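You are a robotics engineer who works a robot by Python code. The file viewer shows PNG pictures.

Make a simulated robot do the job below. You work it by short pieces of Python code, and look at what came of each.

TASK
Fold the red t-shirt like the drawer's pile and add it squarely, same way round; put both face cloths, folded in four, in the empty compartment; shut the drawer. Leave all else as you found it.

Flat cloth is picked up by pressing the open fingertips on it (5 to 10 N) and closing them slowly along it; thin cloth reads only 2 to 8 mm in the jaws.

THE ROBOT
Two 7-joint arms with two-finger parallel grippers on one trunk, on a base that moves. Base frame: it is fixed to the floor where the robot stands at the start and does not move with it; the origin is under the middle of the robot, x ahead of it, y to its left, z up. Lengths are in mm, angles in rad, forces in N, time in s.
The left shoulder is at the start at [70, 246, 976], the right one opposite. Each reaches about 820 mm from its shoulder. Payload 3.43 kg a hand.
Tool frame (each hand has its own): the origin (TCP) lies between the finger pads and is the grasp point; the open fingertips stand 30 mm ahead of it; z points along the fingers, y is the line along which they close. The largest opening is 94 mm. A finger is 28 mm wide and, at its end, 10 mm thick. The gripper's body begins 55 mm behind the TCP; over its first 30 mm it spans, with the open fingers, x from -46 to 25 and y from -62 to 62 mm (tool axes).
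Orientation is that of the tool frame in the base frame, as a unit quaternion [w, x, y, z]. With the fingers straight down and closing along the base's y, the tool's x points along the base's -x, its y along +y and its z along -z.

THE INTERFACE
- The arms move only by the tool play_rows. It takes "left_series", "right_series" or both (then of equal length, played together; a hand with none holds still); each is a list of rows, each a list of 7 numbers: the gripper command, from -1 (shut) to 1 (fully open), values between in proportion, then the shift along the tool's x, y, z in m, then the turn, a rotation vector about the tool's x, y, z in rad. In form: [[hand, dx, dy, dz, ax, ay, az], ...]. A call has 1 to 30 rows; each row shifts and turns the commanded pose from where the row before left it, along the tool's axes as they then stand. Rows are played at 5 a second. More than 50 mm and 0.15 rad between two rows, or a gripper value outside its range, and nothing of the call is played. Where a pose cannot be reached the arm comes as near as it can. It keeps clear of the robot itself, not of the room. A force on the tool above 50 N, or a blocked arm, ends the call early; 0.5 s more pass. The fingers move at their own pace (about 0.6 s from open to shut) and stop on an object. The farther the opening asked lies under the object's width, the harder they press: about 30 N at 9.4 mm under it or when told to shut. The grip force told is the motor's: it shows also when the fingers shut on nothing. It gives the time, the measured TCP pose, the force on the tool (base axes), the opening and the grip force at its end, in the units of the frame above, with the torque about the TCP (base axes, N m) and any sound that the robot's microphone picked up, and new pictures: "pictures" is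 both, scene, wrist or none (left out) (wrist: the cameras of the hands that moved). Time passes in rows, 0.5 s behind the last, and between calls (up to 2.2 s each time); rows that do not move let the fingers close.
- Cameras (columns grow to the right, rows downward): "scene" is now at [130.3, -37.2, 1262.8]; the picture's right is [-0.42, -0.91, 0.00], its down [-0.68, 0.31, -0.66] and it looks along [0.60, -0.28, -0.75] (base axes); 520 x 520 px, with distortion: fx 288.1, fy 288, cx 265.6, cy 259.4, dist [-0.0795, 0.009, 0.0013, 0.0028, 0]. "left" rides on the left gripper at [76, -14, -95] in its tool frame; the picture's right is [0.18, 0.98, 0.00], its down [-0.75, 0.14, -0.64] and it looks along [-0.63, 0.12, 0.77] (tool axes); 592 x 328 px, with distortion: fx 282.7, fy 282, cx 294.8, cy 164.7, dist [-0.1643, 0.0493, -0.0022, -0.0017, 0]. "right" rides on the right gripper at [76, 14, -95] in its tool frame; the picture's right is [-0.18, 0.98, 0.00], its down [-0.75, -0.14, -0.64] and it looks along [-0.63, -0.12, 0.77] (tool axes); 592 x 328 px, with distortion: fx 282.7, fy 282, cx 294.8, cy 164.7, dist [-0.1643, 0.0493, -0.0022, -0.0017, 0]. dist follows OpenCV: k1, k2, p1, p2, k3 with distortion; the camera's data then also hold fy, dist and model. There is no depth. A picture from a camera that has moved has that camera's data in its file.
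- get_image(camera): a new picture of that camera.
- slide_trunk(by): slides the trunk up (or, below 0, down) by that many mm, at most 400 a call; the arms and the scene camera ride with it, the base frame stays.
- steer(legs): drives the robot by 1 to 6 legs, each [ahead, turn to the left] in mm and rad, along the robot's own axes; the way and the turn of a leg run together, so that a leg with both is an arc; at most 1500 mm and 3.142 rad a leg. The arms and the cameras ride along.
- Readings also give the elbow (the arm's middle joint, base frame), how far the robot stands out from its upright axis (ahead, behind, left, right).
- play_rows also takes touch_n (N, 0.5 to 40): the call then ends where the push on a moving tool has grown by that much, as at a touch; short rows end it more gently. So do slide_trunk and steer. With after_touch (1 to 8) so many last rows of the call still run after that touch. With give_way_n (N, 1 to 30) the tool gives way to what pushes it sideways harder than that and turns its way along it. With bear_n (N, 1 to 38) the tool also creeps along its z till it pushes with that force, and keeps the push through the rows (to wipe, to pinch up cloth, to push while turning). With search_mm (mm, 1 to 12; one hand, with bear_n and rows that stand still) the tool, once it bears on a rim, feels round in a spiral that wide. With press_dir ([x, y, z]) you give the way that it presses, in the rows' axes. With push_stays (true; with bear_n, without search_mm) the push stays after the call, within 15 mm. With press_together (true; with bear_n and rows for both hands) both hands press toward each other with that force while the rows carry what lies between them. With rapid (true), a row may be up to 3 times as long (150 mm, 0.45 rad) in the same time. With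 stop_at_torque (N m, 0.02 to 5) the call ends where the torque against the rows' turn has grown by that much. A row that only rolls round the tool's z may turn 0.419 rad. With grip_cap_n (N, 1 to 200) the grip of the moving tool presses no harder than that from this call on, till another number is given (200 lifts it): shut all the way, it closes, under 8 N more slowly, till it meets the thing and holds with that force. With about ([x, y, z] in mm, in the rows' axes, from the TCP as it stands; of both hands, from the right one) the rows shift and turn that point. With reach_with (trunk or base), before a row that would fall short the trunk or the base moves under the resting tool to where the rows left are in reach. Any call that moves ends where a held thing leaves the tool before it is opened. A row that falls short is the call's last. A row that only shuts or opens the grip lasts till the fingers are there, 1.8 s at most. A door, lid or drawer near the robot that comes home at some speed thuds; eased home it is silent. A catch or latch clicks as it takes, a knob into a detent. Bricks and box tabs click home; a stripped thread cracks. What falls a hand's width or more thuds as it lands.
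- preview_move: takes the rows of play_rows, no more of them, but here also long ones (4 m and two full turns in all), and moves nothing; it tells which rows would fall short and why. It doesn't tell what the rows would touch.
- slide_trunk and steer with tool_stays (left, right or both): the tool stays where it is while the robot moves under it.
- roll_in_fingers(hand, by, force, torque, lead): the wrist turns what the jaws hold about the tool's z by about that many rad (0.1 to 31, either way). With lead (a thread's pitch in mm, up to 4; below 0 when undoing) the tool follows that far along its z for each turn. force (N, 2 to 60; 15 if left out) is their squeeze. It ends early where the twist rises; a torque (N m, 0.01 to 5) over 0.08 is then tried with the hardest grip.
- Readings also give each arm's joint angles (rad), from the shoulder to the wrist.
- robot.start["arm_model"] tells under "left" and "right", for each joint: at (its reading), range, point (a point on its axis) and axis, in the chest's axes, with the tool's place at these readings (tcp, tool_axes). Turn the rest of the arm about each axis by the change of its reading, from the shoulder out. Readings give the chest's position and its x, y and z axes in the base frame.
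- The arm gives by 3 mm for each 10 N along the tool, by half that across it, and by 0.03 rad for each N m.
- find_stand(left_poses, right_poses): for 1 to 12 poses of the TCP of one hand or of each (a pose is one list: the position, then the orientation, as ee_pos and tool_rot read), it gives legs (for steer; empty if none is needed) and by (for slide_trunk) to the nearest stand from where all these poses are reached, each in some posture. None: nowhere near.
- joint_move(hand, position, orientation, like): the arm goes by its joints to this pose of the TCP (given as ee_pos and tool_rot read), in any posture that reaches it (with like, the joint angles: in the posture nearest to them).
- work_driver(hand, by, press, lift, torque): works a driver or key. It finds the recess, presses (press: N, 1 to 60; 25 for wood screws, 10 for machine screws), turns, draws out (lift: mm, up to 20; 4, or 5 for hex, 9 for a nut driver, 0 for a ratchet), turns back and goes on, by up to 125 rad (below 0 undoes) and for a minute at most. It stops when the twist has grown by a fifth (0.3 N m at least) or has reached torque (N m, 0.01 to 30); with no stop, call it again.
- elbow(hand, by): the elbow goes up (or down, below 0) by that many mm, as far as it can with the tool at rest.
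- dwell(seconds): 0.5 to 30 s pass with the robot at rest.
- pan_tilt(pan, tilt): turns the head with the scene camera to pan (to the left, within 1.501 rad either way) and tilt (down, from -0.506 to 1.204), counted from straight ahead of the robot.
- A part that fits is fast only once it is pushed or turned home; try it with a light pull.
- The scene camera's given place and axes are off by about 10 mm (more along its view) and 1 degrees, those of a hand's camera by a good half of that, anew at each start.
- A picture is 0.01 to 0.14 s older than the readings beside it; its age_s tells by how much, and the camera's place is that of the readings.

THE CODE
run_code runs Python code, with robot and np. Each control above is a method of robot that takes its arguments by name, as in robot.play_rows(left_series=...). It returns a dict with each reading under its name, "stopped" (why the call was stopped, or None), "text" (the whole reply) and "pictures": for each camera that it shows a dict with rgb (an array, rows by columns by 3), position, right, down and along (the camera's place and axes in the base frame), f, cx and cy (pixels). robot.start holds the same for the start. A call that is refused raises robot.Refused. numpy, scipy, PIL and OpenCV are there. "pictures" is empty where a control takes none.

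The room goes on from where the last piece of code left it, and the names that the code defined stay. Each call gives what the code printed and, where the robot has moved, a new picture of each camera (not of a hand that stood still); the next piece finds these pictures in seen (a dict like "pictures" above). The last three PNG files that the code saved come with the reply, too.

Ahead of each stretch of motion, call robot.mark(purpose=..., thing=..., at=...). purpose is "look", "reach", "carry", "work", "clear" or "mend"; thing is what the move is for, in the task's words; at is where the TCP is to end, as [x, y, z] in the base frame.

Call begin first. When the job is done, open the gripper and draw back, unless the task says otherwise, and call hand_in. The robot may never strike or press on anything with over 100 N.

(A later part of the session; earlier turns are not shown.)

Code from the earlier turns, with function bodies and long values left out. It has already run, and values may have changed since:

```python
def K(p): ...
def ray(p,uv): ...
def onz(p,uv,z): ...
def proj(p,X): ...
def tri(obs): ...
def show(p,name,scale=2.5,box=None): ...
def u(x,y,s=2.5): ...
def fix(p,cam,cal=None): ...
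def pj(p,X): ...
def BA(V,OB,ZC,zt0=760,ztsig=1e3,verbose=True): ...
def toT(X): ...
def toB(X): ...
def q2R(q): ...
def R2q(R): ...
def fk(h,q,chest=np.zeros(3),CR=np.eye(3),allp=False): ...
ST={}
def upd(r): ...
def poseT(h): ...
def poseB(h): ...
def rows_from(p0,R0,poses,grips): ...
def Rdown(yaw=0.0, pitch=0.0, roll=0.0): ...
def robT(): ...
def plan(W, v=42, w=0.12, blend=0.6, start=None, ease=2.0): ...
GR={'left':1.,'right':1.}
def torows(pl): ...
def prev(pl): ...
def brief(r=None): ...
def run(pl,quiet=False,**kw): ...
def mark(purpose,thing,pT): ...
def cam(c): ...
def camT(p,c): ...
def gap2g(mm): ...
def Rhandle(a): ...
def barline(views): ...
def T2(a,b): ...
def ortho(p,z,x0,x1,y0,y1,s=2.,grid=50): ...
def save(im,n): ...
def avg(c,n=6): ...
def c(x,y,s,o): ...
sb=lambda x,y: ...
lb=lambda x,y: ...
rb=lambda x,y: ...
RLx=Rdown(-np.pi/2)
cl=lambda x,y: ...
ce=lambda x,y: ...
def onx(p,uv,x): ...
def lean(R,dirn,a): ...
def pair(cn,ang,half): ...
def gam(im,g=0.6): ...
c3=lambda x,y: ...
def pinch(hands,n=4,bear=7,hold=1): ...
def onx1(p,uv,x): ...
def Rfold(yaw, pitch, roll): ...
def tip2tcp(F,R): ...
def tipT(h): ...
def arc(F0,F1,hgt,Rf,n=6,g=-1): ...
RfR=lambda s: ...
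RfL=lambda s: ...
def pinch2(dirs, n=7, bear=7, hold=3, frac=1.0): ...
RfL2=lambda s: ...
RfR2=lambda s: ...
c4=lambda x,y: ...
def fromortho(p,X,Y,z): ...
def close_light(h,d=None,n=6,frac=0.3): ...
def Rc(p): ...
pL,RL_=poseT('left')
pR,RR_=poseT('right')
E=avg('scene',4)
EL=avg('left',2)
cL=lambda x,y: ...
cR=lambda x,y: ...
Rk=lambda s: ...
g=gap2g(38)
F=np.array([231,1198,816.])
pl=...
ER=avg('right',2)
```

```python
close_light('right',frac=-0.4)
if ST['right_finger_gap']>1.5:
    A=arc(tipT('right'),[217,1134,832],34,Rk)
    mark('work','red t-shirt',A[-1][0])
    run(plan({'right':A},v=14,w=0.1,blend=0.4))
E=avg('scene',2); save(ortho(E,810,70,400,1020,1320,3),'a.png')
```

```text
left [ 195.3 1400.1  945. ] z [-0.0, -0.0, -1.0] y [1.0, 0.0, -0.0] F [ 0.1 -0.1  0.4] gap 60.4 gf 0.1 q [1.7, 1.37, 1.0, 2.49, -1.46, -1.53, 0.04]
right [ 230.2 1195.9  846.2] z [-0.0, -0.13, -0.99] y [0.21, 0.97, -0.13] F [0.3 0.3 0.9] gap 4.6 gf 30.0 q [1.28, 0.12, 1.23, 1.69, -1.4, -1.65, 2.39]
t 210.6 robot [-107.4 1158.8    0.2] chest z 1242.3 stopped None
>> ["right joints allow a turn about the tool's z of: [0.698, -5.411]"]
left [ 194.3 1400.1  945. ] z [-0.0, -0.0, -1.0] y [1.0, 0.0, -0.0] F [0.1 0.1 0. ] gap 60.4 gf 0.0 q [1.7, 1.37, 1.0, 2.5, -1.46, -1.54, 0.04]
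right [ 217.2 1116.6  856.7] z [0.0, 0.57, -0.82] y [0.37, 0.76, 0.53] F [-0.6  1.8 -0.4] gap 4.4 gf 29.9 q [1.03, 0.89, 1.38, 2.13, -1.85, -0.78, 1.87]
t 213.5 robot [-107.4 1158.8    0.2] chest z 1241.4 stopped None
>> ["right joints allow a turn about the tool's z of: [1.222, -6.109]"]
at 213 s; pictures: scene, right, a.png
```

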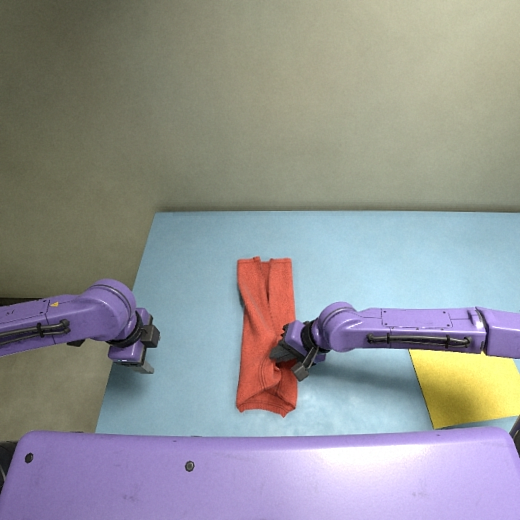

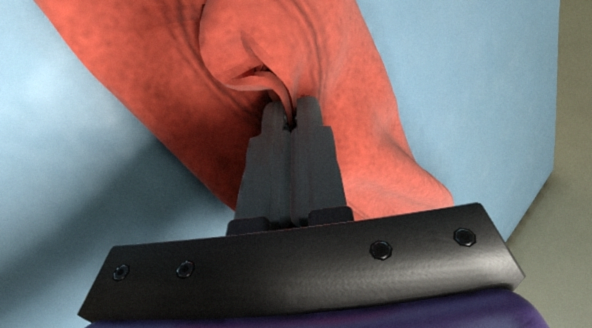

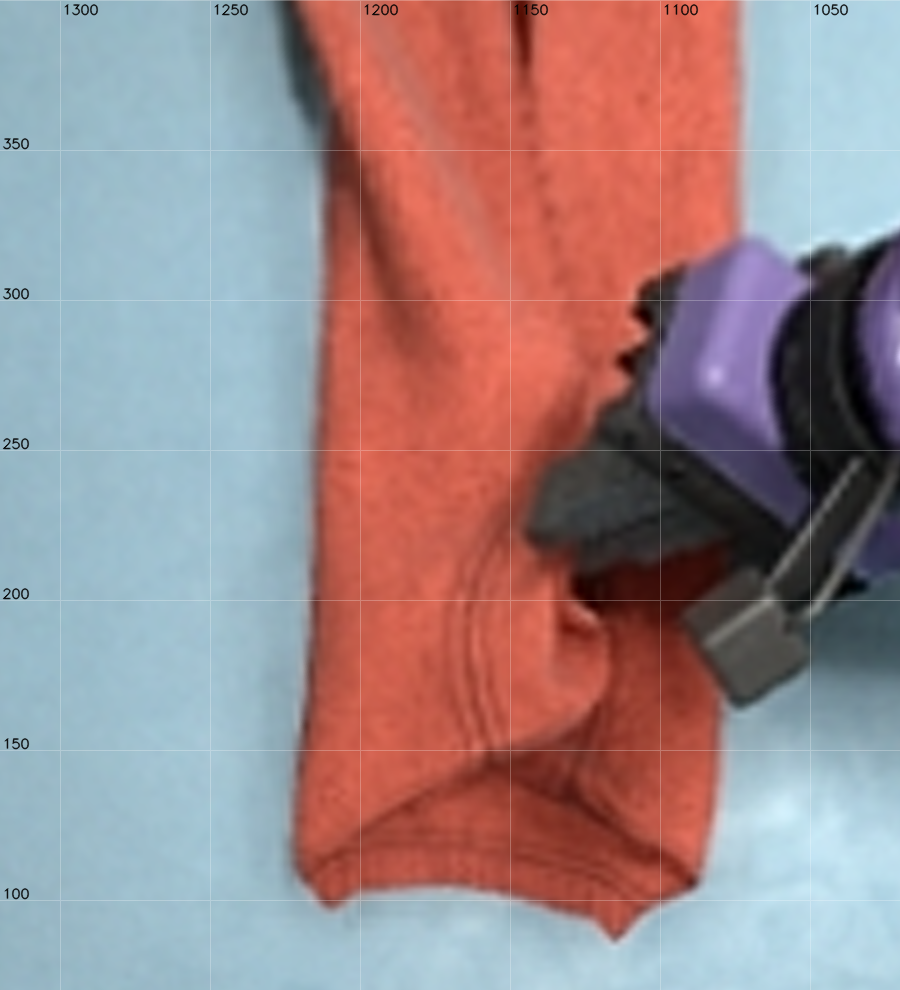

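```python
mark('mend','red t-shirt',tip2tcp([230,1192,826],Rk(0.6)))
W=[(tip2tcp(F,Rk(s)),Rk(s),-1) for F,s in [([222,1185,866],0.65),([228,1250,858],0.2),([232,1290,832],0.0)]]
run(plan({'right':W},v=14,w=0.1,blend=0.4))
E=avg('scene',2); save(ortho(E,806,70,600,1000,1400,2),'a.png')
```

```text
left [ 194.5 1400.   945. ] z [-0.0, -0.0, -1.0] y [1.0, 0.0, -0.0] F [-0.3 -0.1 -0.1] gap 60.4 gf 0.1 q [1.71, 1.37, 1.0, 2.5, -1.45, -1.54, 0.04]
right [ 232.2 1291.9  862.5] z [-0.01, -0.13, -0.99] y [0.21, 0.97, -0.13] F [ 0.1 -0.9  0.7] gap 4.2 gf 29.0 q [1.27, -0.2, 1.28, 1.36, -1.28, -1.7, 2.36]
t 217.3 robot [-107.4 1158.8    0.2] chest z 1240.5 stopped None
>> ["right joints allow a turn about the tool's z of: [0.698, -5.411]"]
at 217 s; pictures: scene, right, a.png
```

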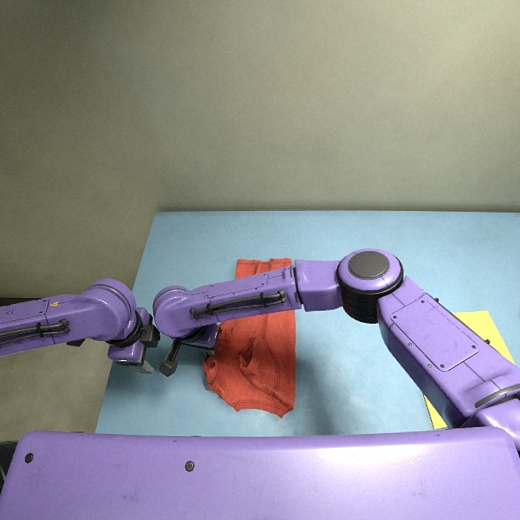

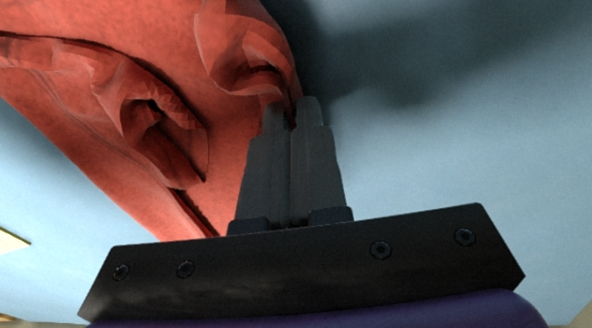

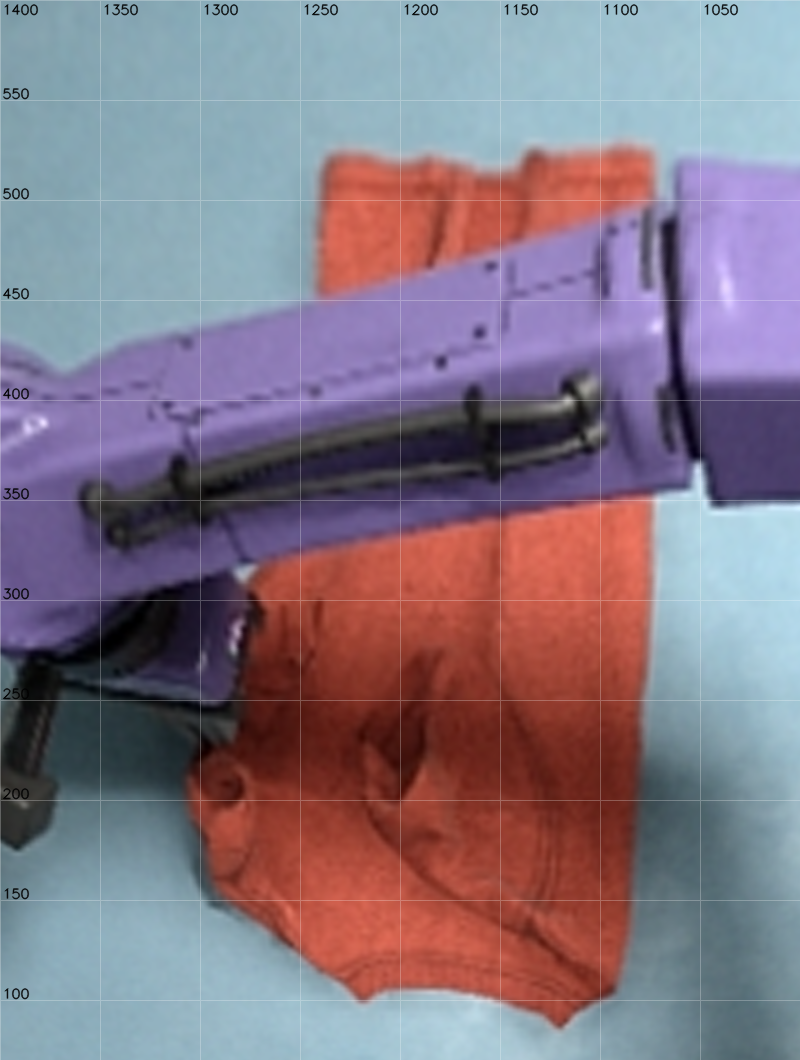

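```python
mark('mend','red t-shirt',tip2tcp([222,1194,826],Rk(0.6)))
W=[(tip2tcp(F,Rk(s)),Rk(s),-1) for F,s in [([228,1255,850],0.15),([224,1215,842],0.4),([221,1193,826],0.6)]]
run(plan({'right':W},v=14,w=0.1,blend=0.4))
E=avg('scene',2); save(ortho(E,806,70,600,1000,1400,2),'a.png')
```

```text
left [ 194.6 1400.   944.9] z [-0.0, -0.0, -1.0] y [1.0, 0.0, -0.0] F [ 0.  -0.1 -0.1] gap 60.4 gf 0.0 q [1.71, 1.37, 1.0, 2.5, -1.45, -1.54, 0.04]
right [ 221.  1183.9  855.3] z [-0.0, 0.3, -0.95] y [0.31, 0.91, 0.29] F [-0.2  0.8  0.1] gap 4.2 gf 28.9 q [1.17, 0.48, 1.32, 1.98, -1.77, -1.21, 2.27]
t 219.9 robot [-107.4 1158.8    0.2] chest z 1240.6 stopped None
>> ["right joints allow a turn about the tool's z of: [0.698, -5.411]"]
at 220 s; pictures: scene, right, a.png
```

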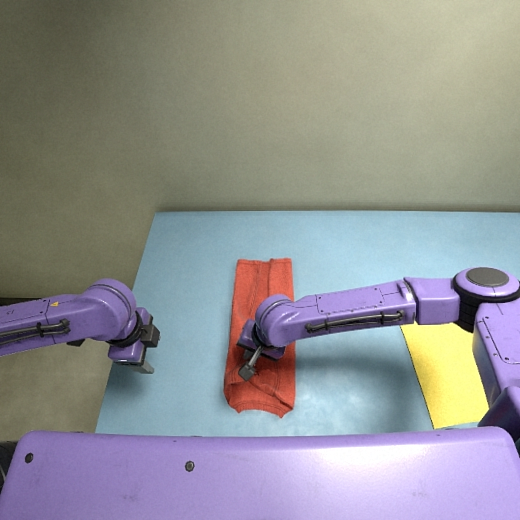

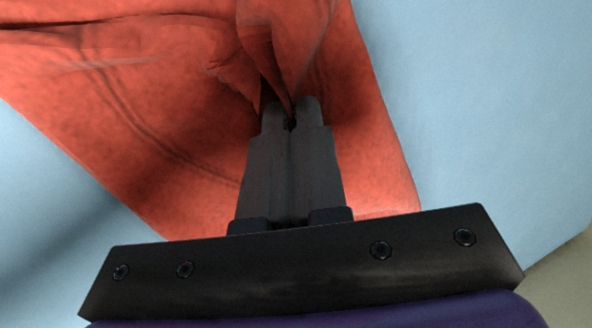

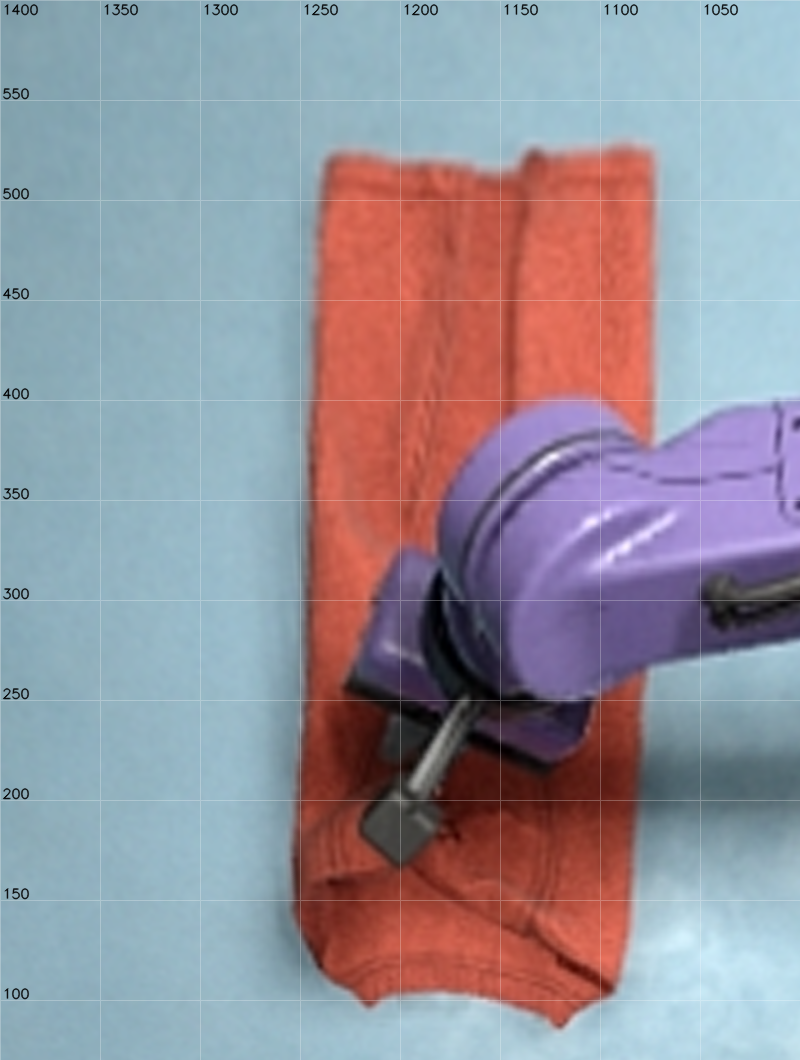

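```python
pR,RR_=poseT('right')
mark('clear','red t-shirt',[270,1080,950])
run(plan({'right':[(pR+[1,8,0],RR_,-1)]},v=8,ease=1),quiet=True)
upd(robot.play_rows(right_series=[[gap2g(26),0,0,0,0,0,0]])); GR['right']=gap2g(26)
pR,RR_=poseT('right')
pl=plan({'right':[(pR+[0,-15,45],RR_,None),([260,1050,950],Rfold(20,0,0),gap2g(50))]},v=[16,30],w=0.12)
if prev(pl): run(pl)
E=avg('scene',4); EL=avg('left',2); ER=avg('right',2)
save(ortho(E,806,70,600,1000,1350,2.2),'a.png'); show(E,'b.png',12,(215,315,300,420)); show(EL,'c.png',6,(200,160,420,270))
```

```text
12 rows: every row is in reach
left [ 194.6 1400.   944.9] z [-0.0, -0.0, -1.0] y [1.0, 0.0, -0.0] F [-0.2 -0.1 -0.1] gap 60.4 gf 0.1 q [1.7, 1.37, 1.0, 2.49, -1.46, -1.53, 0.04]
right [ 259.1 1049.5  949.7] z [-0.0, 0.0, -1.0] y [-0.34, 0.94, 0.0] F [-0.1  0.1 -0.1] gap 49.2 gf 0.0 q [1.49, 0.77, 1.32, 2.18, -1.31, -1.62, 1.58]
t 224.3 robot [-107.4 1158.8    0.2] chest z 1241.9 stopped None
>> ["right joints allow a turn about the tool's z of: [1.396, -4.712]"]
at 224 s; pictures: scene, right, a.png, b.png, c.png
```

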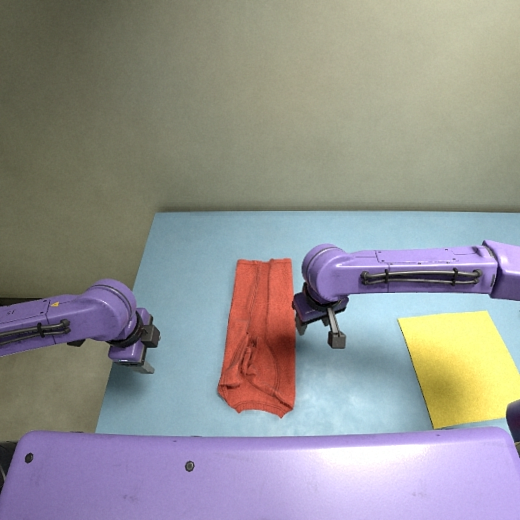

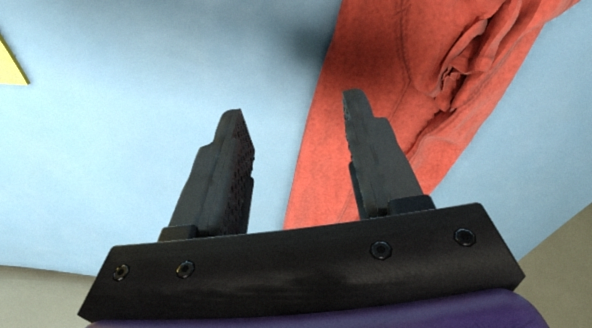

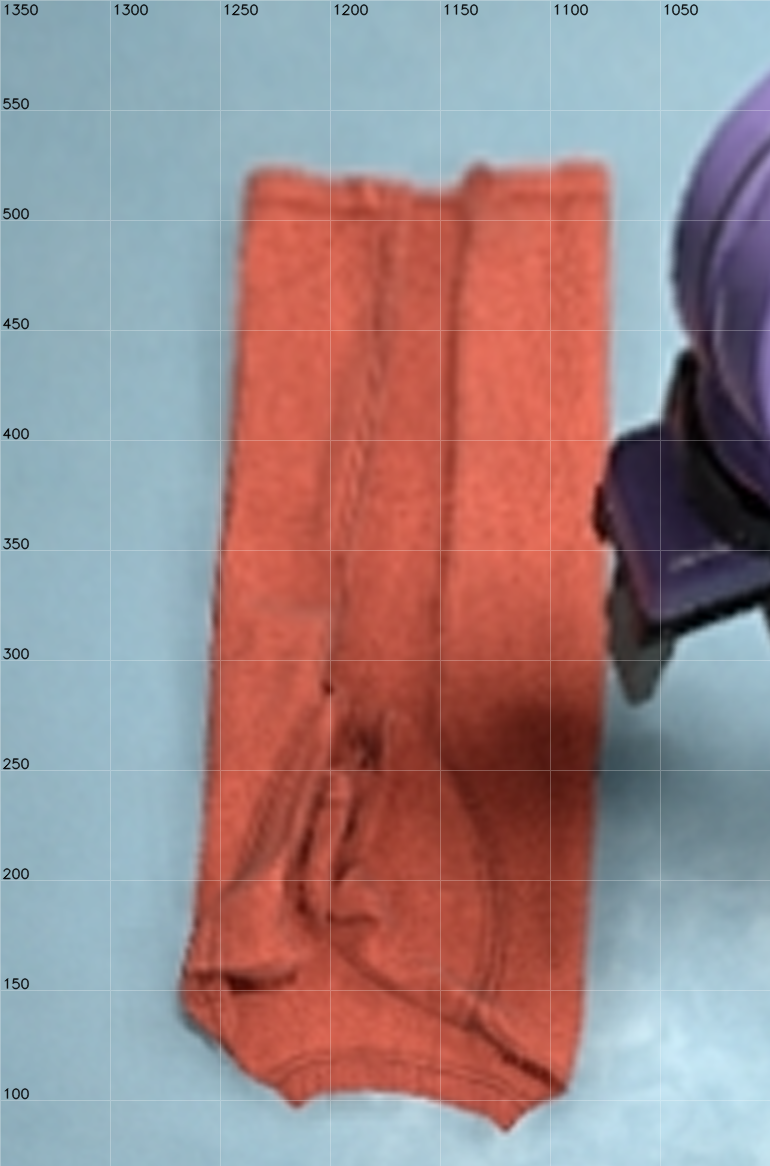

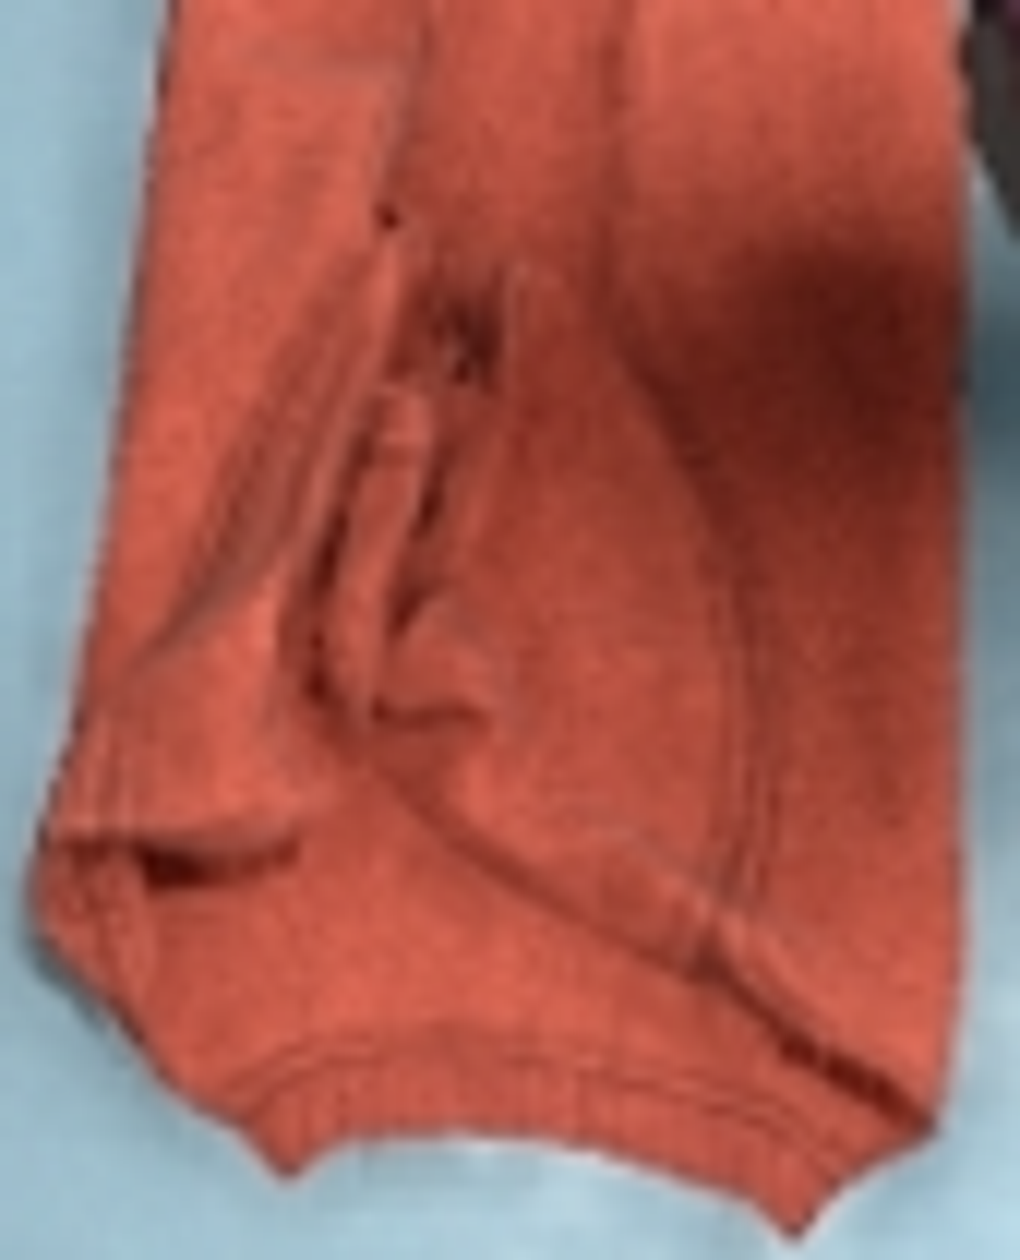

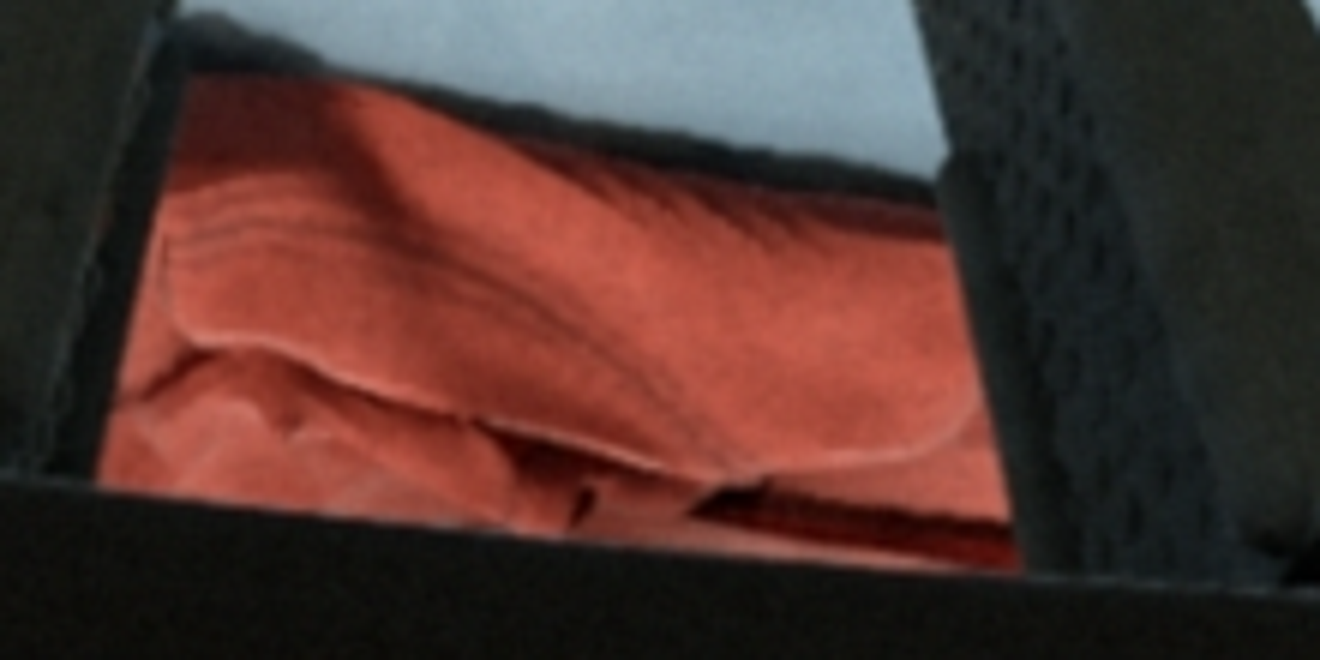

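```python
ER=avg('right',5); show(gam(ER['rgb'],.8),'a.png',7,(390,0,592,190)); 
E=avg('scene',8); im=E['rgb'].astype(float); im=np.clip((im-[60,10,10])*[1.6,2.2,2.2],0,255).astype('u1'); show(im,'b.png',14,(212,325,285,405))
```

```text
at 224 s; pictures: a.png, b.png
```

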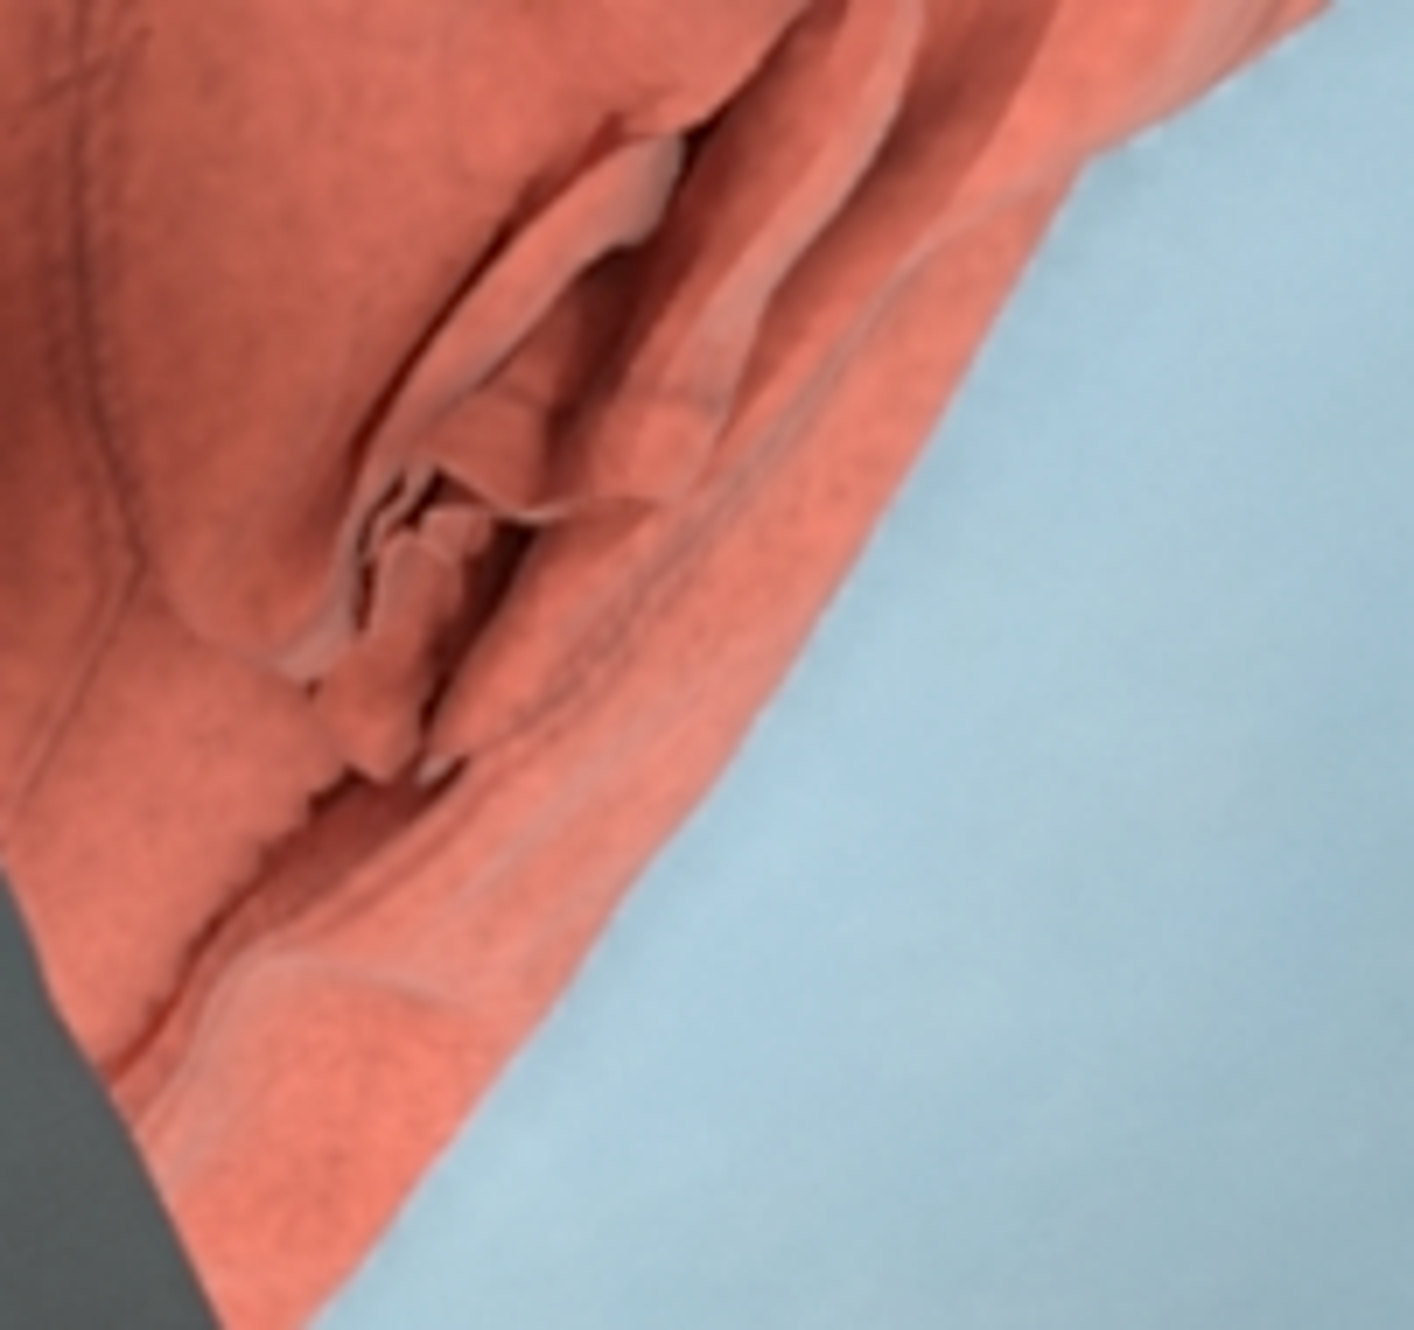

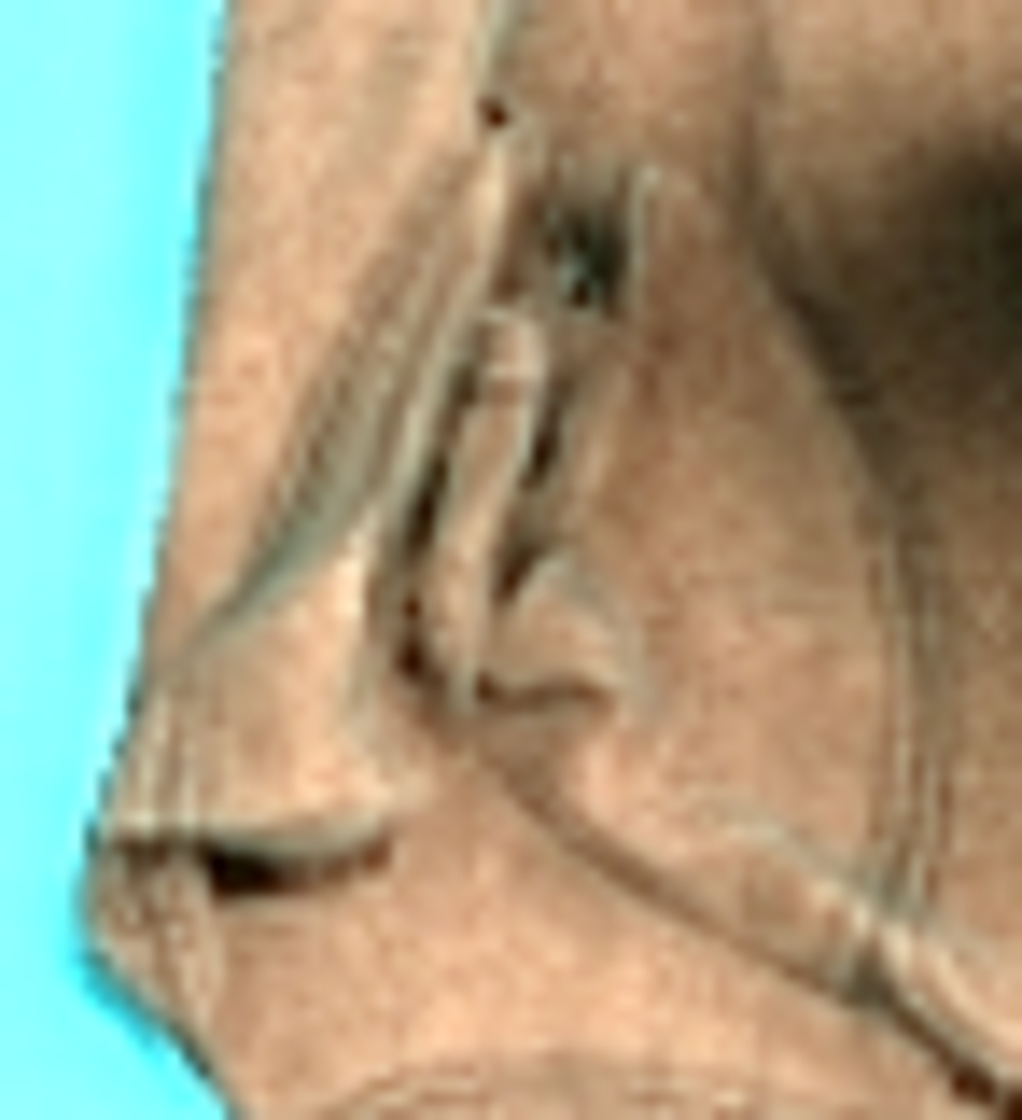

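```python
cr=lambda x,y:c(x,y,7,(390,0)); cs=lambda x,y:c(x,y,14,(212,325))
for n,(a,b) in dict(ridge_end=((685,495),(505,315)),ridge_stitch=((715,405),(505,385)),armpit=((425,775),(493,115)),rcuff=((305,680),(650,175)),rtip=((665,160),(545,555)),flapedge=((880,290),(360,530)),lcorner=((385,780),(560,165))).items():
    print(n,tri([(ER,cr(*a)),(E,cs(*b))]))
for z in (815,825,835,845): print(z,onz(E,[cs(505,315),cs(480,480),cs(455,620),cs(465,700),cs(410,790)],z).round(0).tolist(),onz(ER,[cr(685,495),cr(735,320),cr(850,170),cr(905,20)],z).round(0).tolist())
```

```text
ridge_end (array([ 232.9, 1195.3,  851.4]), [array([-0.3,  1.5]), array([0. , 0.5])])
ridge_stitch (array([ 222.8, 1195.3,  848.3]), [array([-0.1,  0.4]), array([0. , 0.1])])
armpit (array([ 280.4, 1200.1,  825.6]), [array([ 0.3, -0.8]), array([ 0. , -0.3])])
rcuff (array([ 266.6, 1171.4,  834.1]), [array([ 0.5, -1.6]), array([ 0. , -0.6])])
rtip (array([ 201.4, 1189.4,  828. ]), [array([ 0.2, -1.8]), array([-0.1, -0.6])])
flapedge (array([ 206.6, 1221.1,  830.6]), [array([ 0.7, -3.8]), array([-0.2, -1.2])])
lcorner (array([ 272.3, 1186.8,  835.7]), [array([ 2.3, -6.2]), array([ 0.3, -2.3])])
815 [[246.0, 1198.0, 815.0], [217.0, 1201.0, 815.0], [193.0, 1205.0, 815.0], [179.0, 1203.0, 815.0], [164.0, 1212.0, 815.0]] [[241.0, 1225.0, 815.0], [219.0, 1219.0, 815.0], [200.0, 1223.0, 815.0], [184.0, 1220.0, 815.0]]
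825 [[243.0, 1197.0, 825.0], [214.0, 1201.0, 825.0], [190.0, 1204.0, 825.0], [177.0, 1202.0, 825.0], [162.0, 1211.0, 825.0]] [[238.0, 1216.0, 825.0], [217.0, 1211.0, 825.0], [199.0, 1215.0, 825.0], [184.0, 1212.0, 825.0]]
835 [[240.0, 1196.0, 835.0], [211.0, 1200.0, 835.0], [187.0, 1204.0, 835.0], [174.0, 1201.0, 835.0], [160.0, 1210.0, 835.0]] [[236.0, 1208.0, 835.0], [216.0, 1203.0, 835.0], [198.0, 1207.0, 835.0], [184.0, 1204.0, 835.0]]
845 [[236.0, 1196.0, 845.0], [208.0, 1199.0, 845.0], [185.0, 1203.0, 845.0], [172.0, 1201.0, 845.0], [158.0, 1209.0, 845.0]] [[233.0, 1200.0, 845.0], [214.0, 1195.0, 845.0], [198.0, 1199.0, 845.0], [184.0, 1196.0, 845.0]]
at 224 s; pictures: none, as the robot has not moved
```

```python
Rk=lambda s:Rfold(-10-10*s,0,35*s); g=gap2g(28)
F=np.array([221,1196,835.])
mark('mend','red t-shirt',tip2tcp(F,Rk(0)))
pl=plan({'right':[(tip2tcp(F+[3,-3,45],Rk(0)),Rk(0),g),(tip2tcp(F,Rk(0)),Rk(0),g)]},v=[30,12])
if prev(pl): run(pl)
ER=avg('right',2); show(ER,'a.png',4,(150,0,450,240))
```

```text
11 rows: every row is in reach
left [ 194.6 1400.1  944.8] z [-0.0, -0.0, -1.0] y [1.0, 0.0, -0.0] F [-0.3 -0.5 -0.5] gap 60.4 gf 0.1 q [1.7, 1.37, 1.0, 2.49, -1.46, -1.53, 0.04]
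right [ 221.1 1196.1  864.5] z [0.0, 0.0, -1.0] y [0.17, 0.99, 0.0] F [ 0.3 -0.3  0.6] gap 28.6 gf 0.1 q [1.32, 0.21, 1.23, 1.83, -1.48, -1.51, 2.33]
t 226.9 robot [-107.4 1158.8    0.2] chest z 1242.1 stopped None
>> ["right joints allow a turn about the tool's z of: [0.698, -5.236]"]
at 227 s; pictures: scene, right, a.png
```

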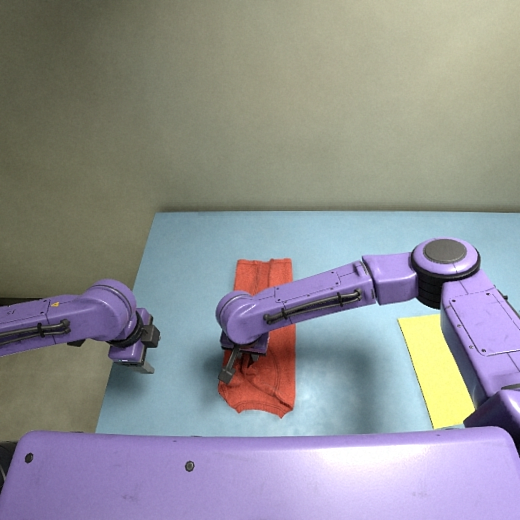

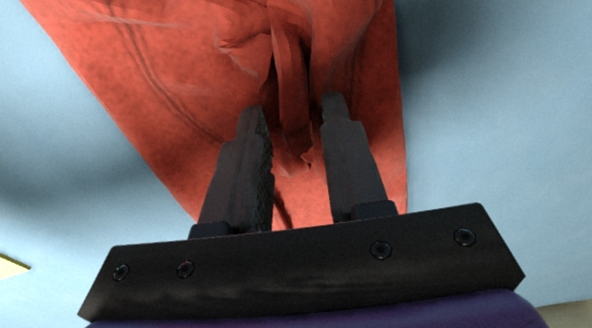

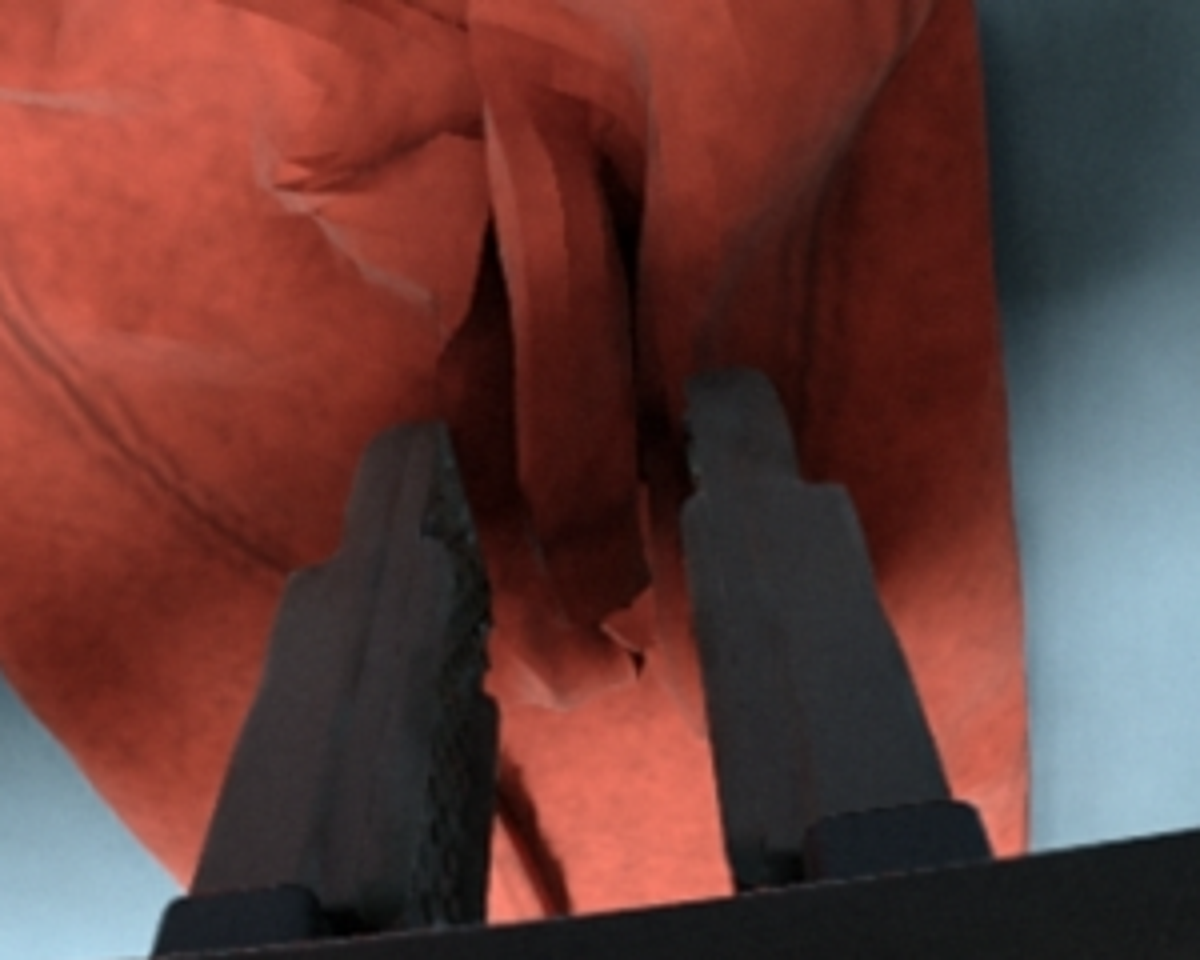

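```python
close_light('right',n=5,frac=0.15)
if ST['right_finger_gap']>1.5:
    mark('mend','red t-shirt',tip2tcp([213,1158,862],Rk(0.5)))
    run(plan({'right':[(tip2tcp([219,1185,862],Rk(0.2)),Rk(0.2),-1),(tip2tcp([212,1155,860],Rk(0.6)),Rk(0.6),-1)]},v=12,w=0.1,blend=0.4))
E=avg('scene',3); save(ortho(E,810,70,400,1020,1320,3),'a.png')
```

```text
left [ 194.6 1400.1  944.9] z [-0.0, -0.0, -1.0] y [1.0, 0.0, -0.0] F [-0.3 -0.4 -0.3] gap 60.4 gf 0.1 q [1.7, 1.37, 1.0, 2.49, -1.46, -1.53, 0.04]
right [ 221.2 1197.4  864.8] z [0.0, -0.0, -1.0] y [0.17, 0.99, -0.0] F [-0.1 -0.2  0.7] gap 2.8 gf 30.0 q [1.33, 0.2, 1.23, 1.83, -1.47, -1.51, 2.33]
t 233.6 robot [-107.4 1158.8    0.2] chest z 1242.1 stopped None
>> ["right joints allow a turn about the tool's z of: [0.698, -5.236]"]
left [ 194.6 1400.1  944.8] z [-0.0, -0.0, -1.0] y [1.0, 0.0, -0.0] F [-0.1  0.2  0.2] gap 60.4 gf 0.0 q [1.7, 1.37, 1.0, 2.49, -1.46, -1.53, 0.04]
right [ 212.2 1144.8  887.7] z [0.0, 0.36, -0.93] y [0.28, 0.9, 0.35] F [-0.4  0.5 -0.5] gap 2.8 gf 30.1 q [1.24, 0.67, 1.31, 2.16, -1.77, -1.15, 2.19]
t 235.6 robot [-107.4 1158.8    0.2] chest z 1241.5 stopped None
>> ["right joints allow a turn about the tool's z of: [0.873, -6.283]"]
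at 236 s; pictures: scene, right, a.png
```

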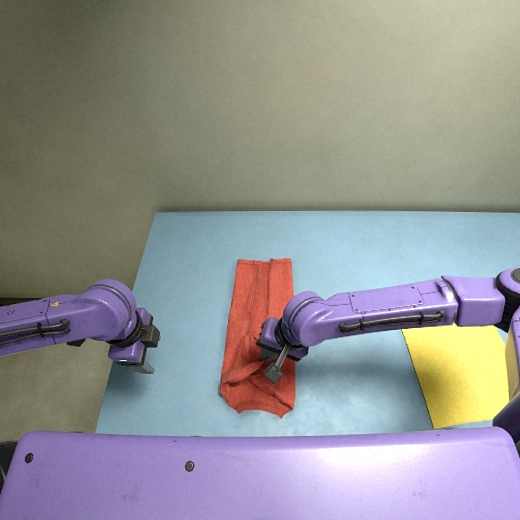

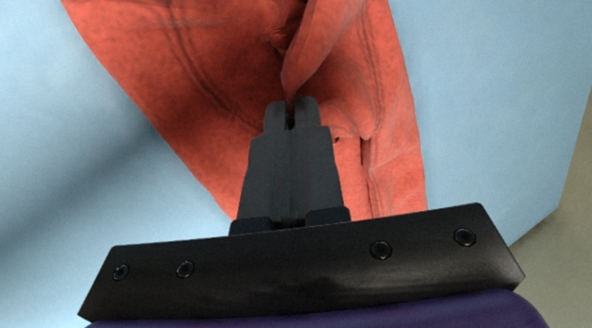

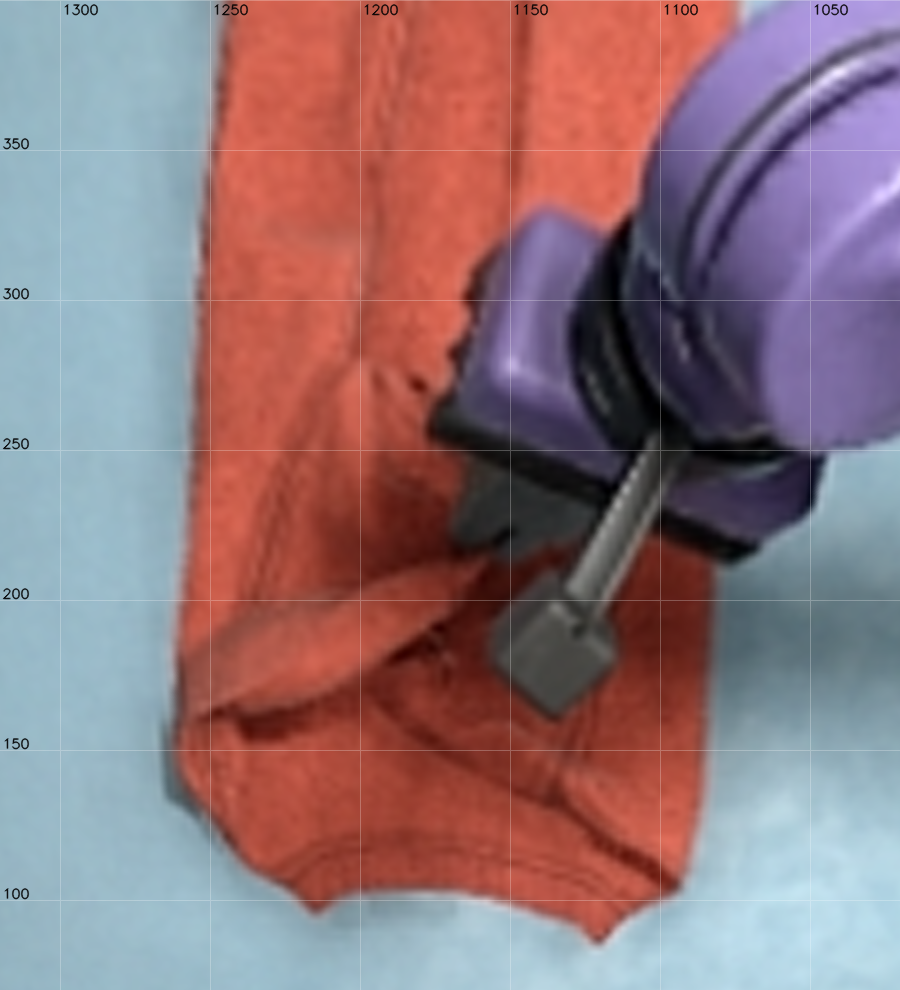

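```python
mark('mend','red t-shirt',tip2tcp([200,1120,830],Rk(1)))
run(plan({'right':[(tip2tcp([205,1132,848],Rk(0.85)),Rk(0.85),-1),(tip2tcp([199,1118,830],Rk(1)),Rk(1),-1)]},v=10,w=0.1,blend=0.4))
E=avg('scene',3); save(ortho(E,810,70,400,1020,1320,3),'a.png'); EL=avg('left',2); show(EL,'c.png',6,(200,160,420,270))
```

```text
left [ 194.5 1400.   944.9] z [-0.0, -0.0, -1.0] y [1.0, 0.0, -0.0] F [ 0.  -0.3  0.4] gap 60.4 gf 0.1 q [1.7, 1.37, 1.0, 2.49, -1.46, -1.53, 0.04]
right [ 198.1 1100.2  854.9] z [0.0, 0.58, -0.82] y [0.34, 0.77, 0.54] F [-0.1  1.3 -0.8] gap 2.8 gf 30.0 q [1.08, 0.95, 1.27, 2.19, -1.91, -0.71, 1.86]
t 237.6 robot [-107.4 1158.8    0.2] chest z 1241.5 stopped None
>> ["right joints allow a turn about the tool's z of: [1.222, -5.934]"]
at 238 s; pictures: scene, right, a.png, c.png
```

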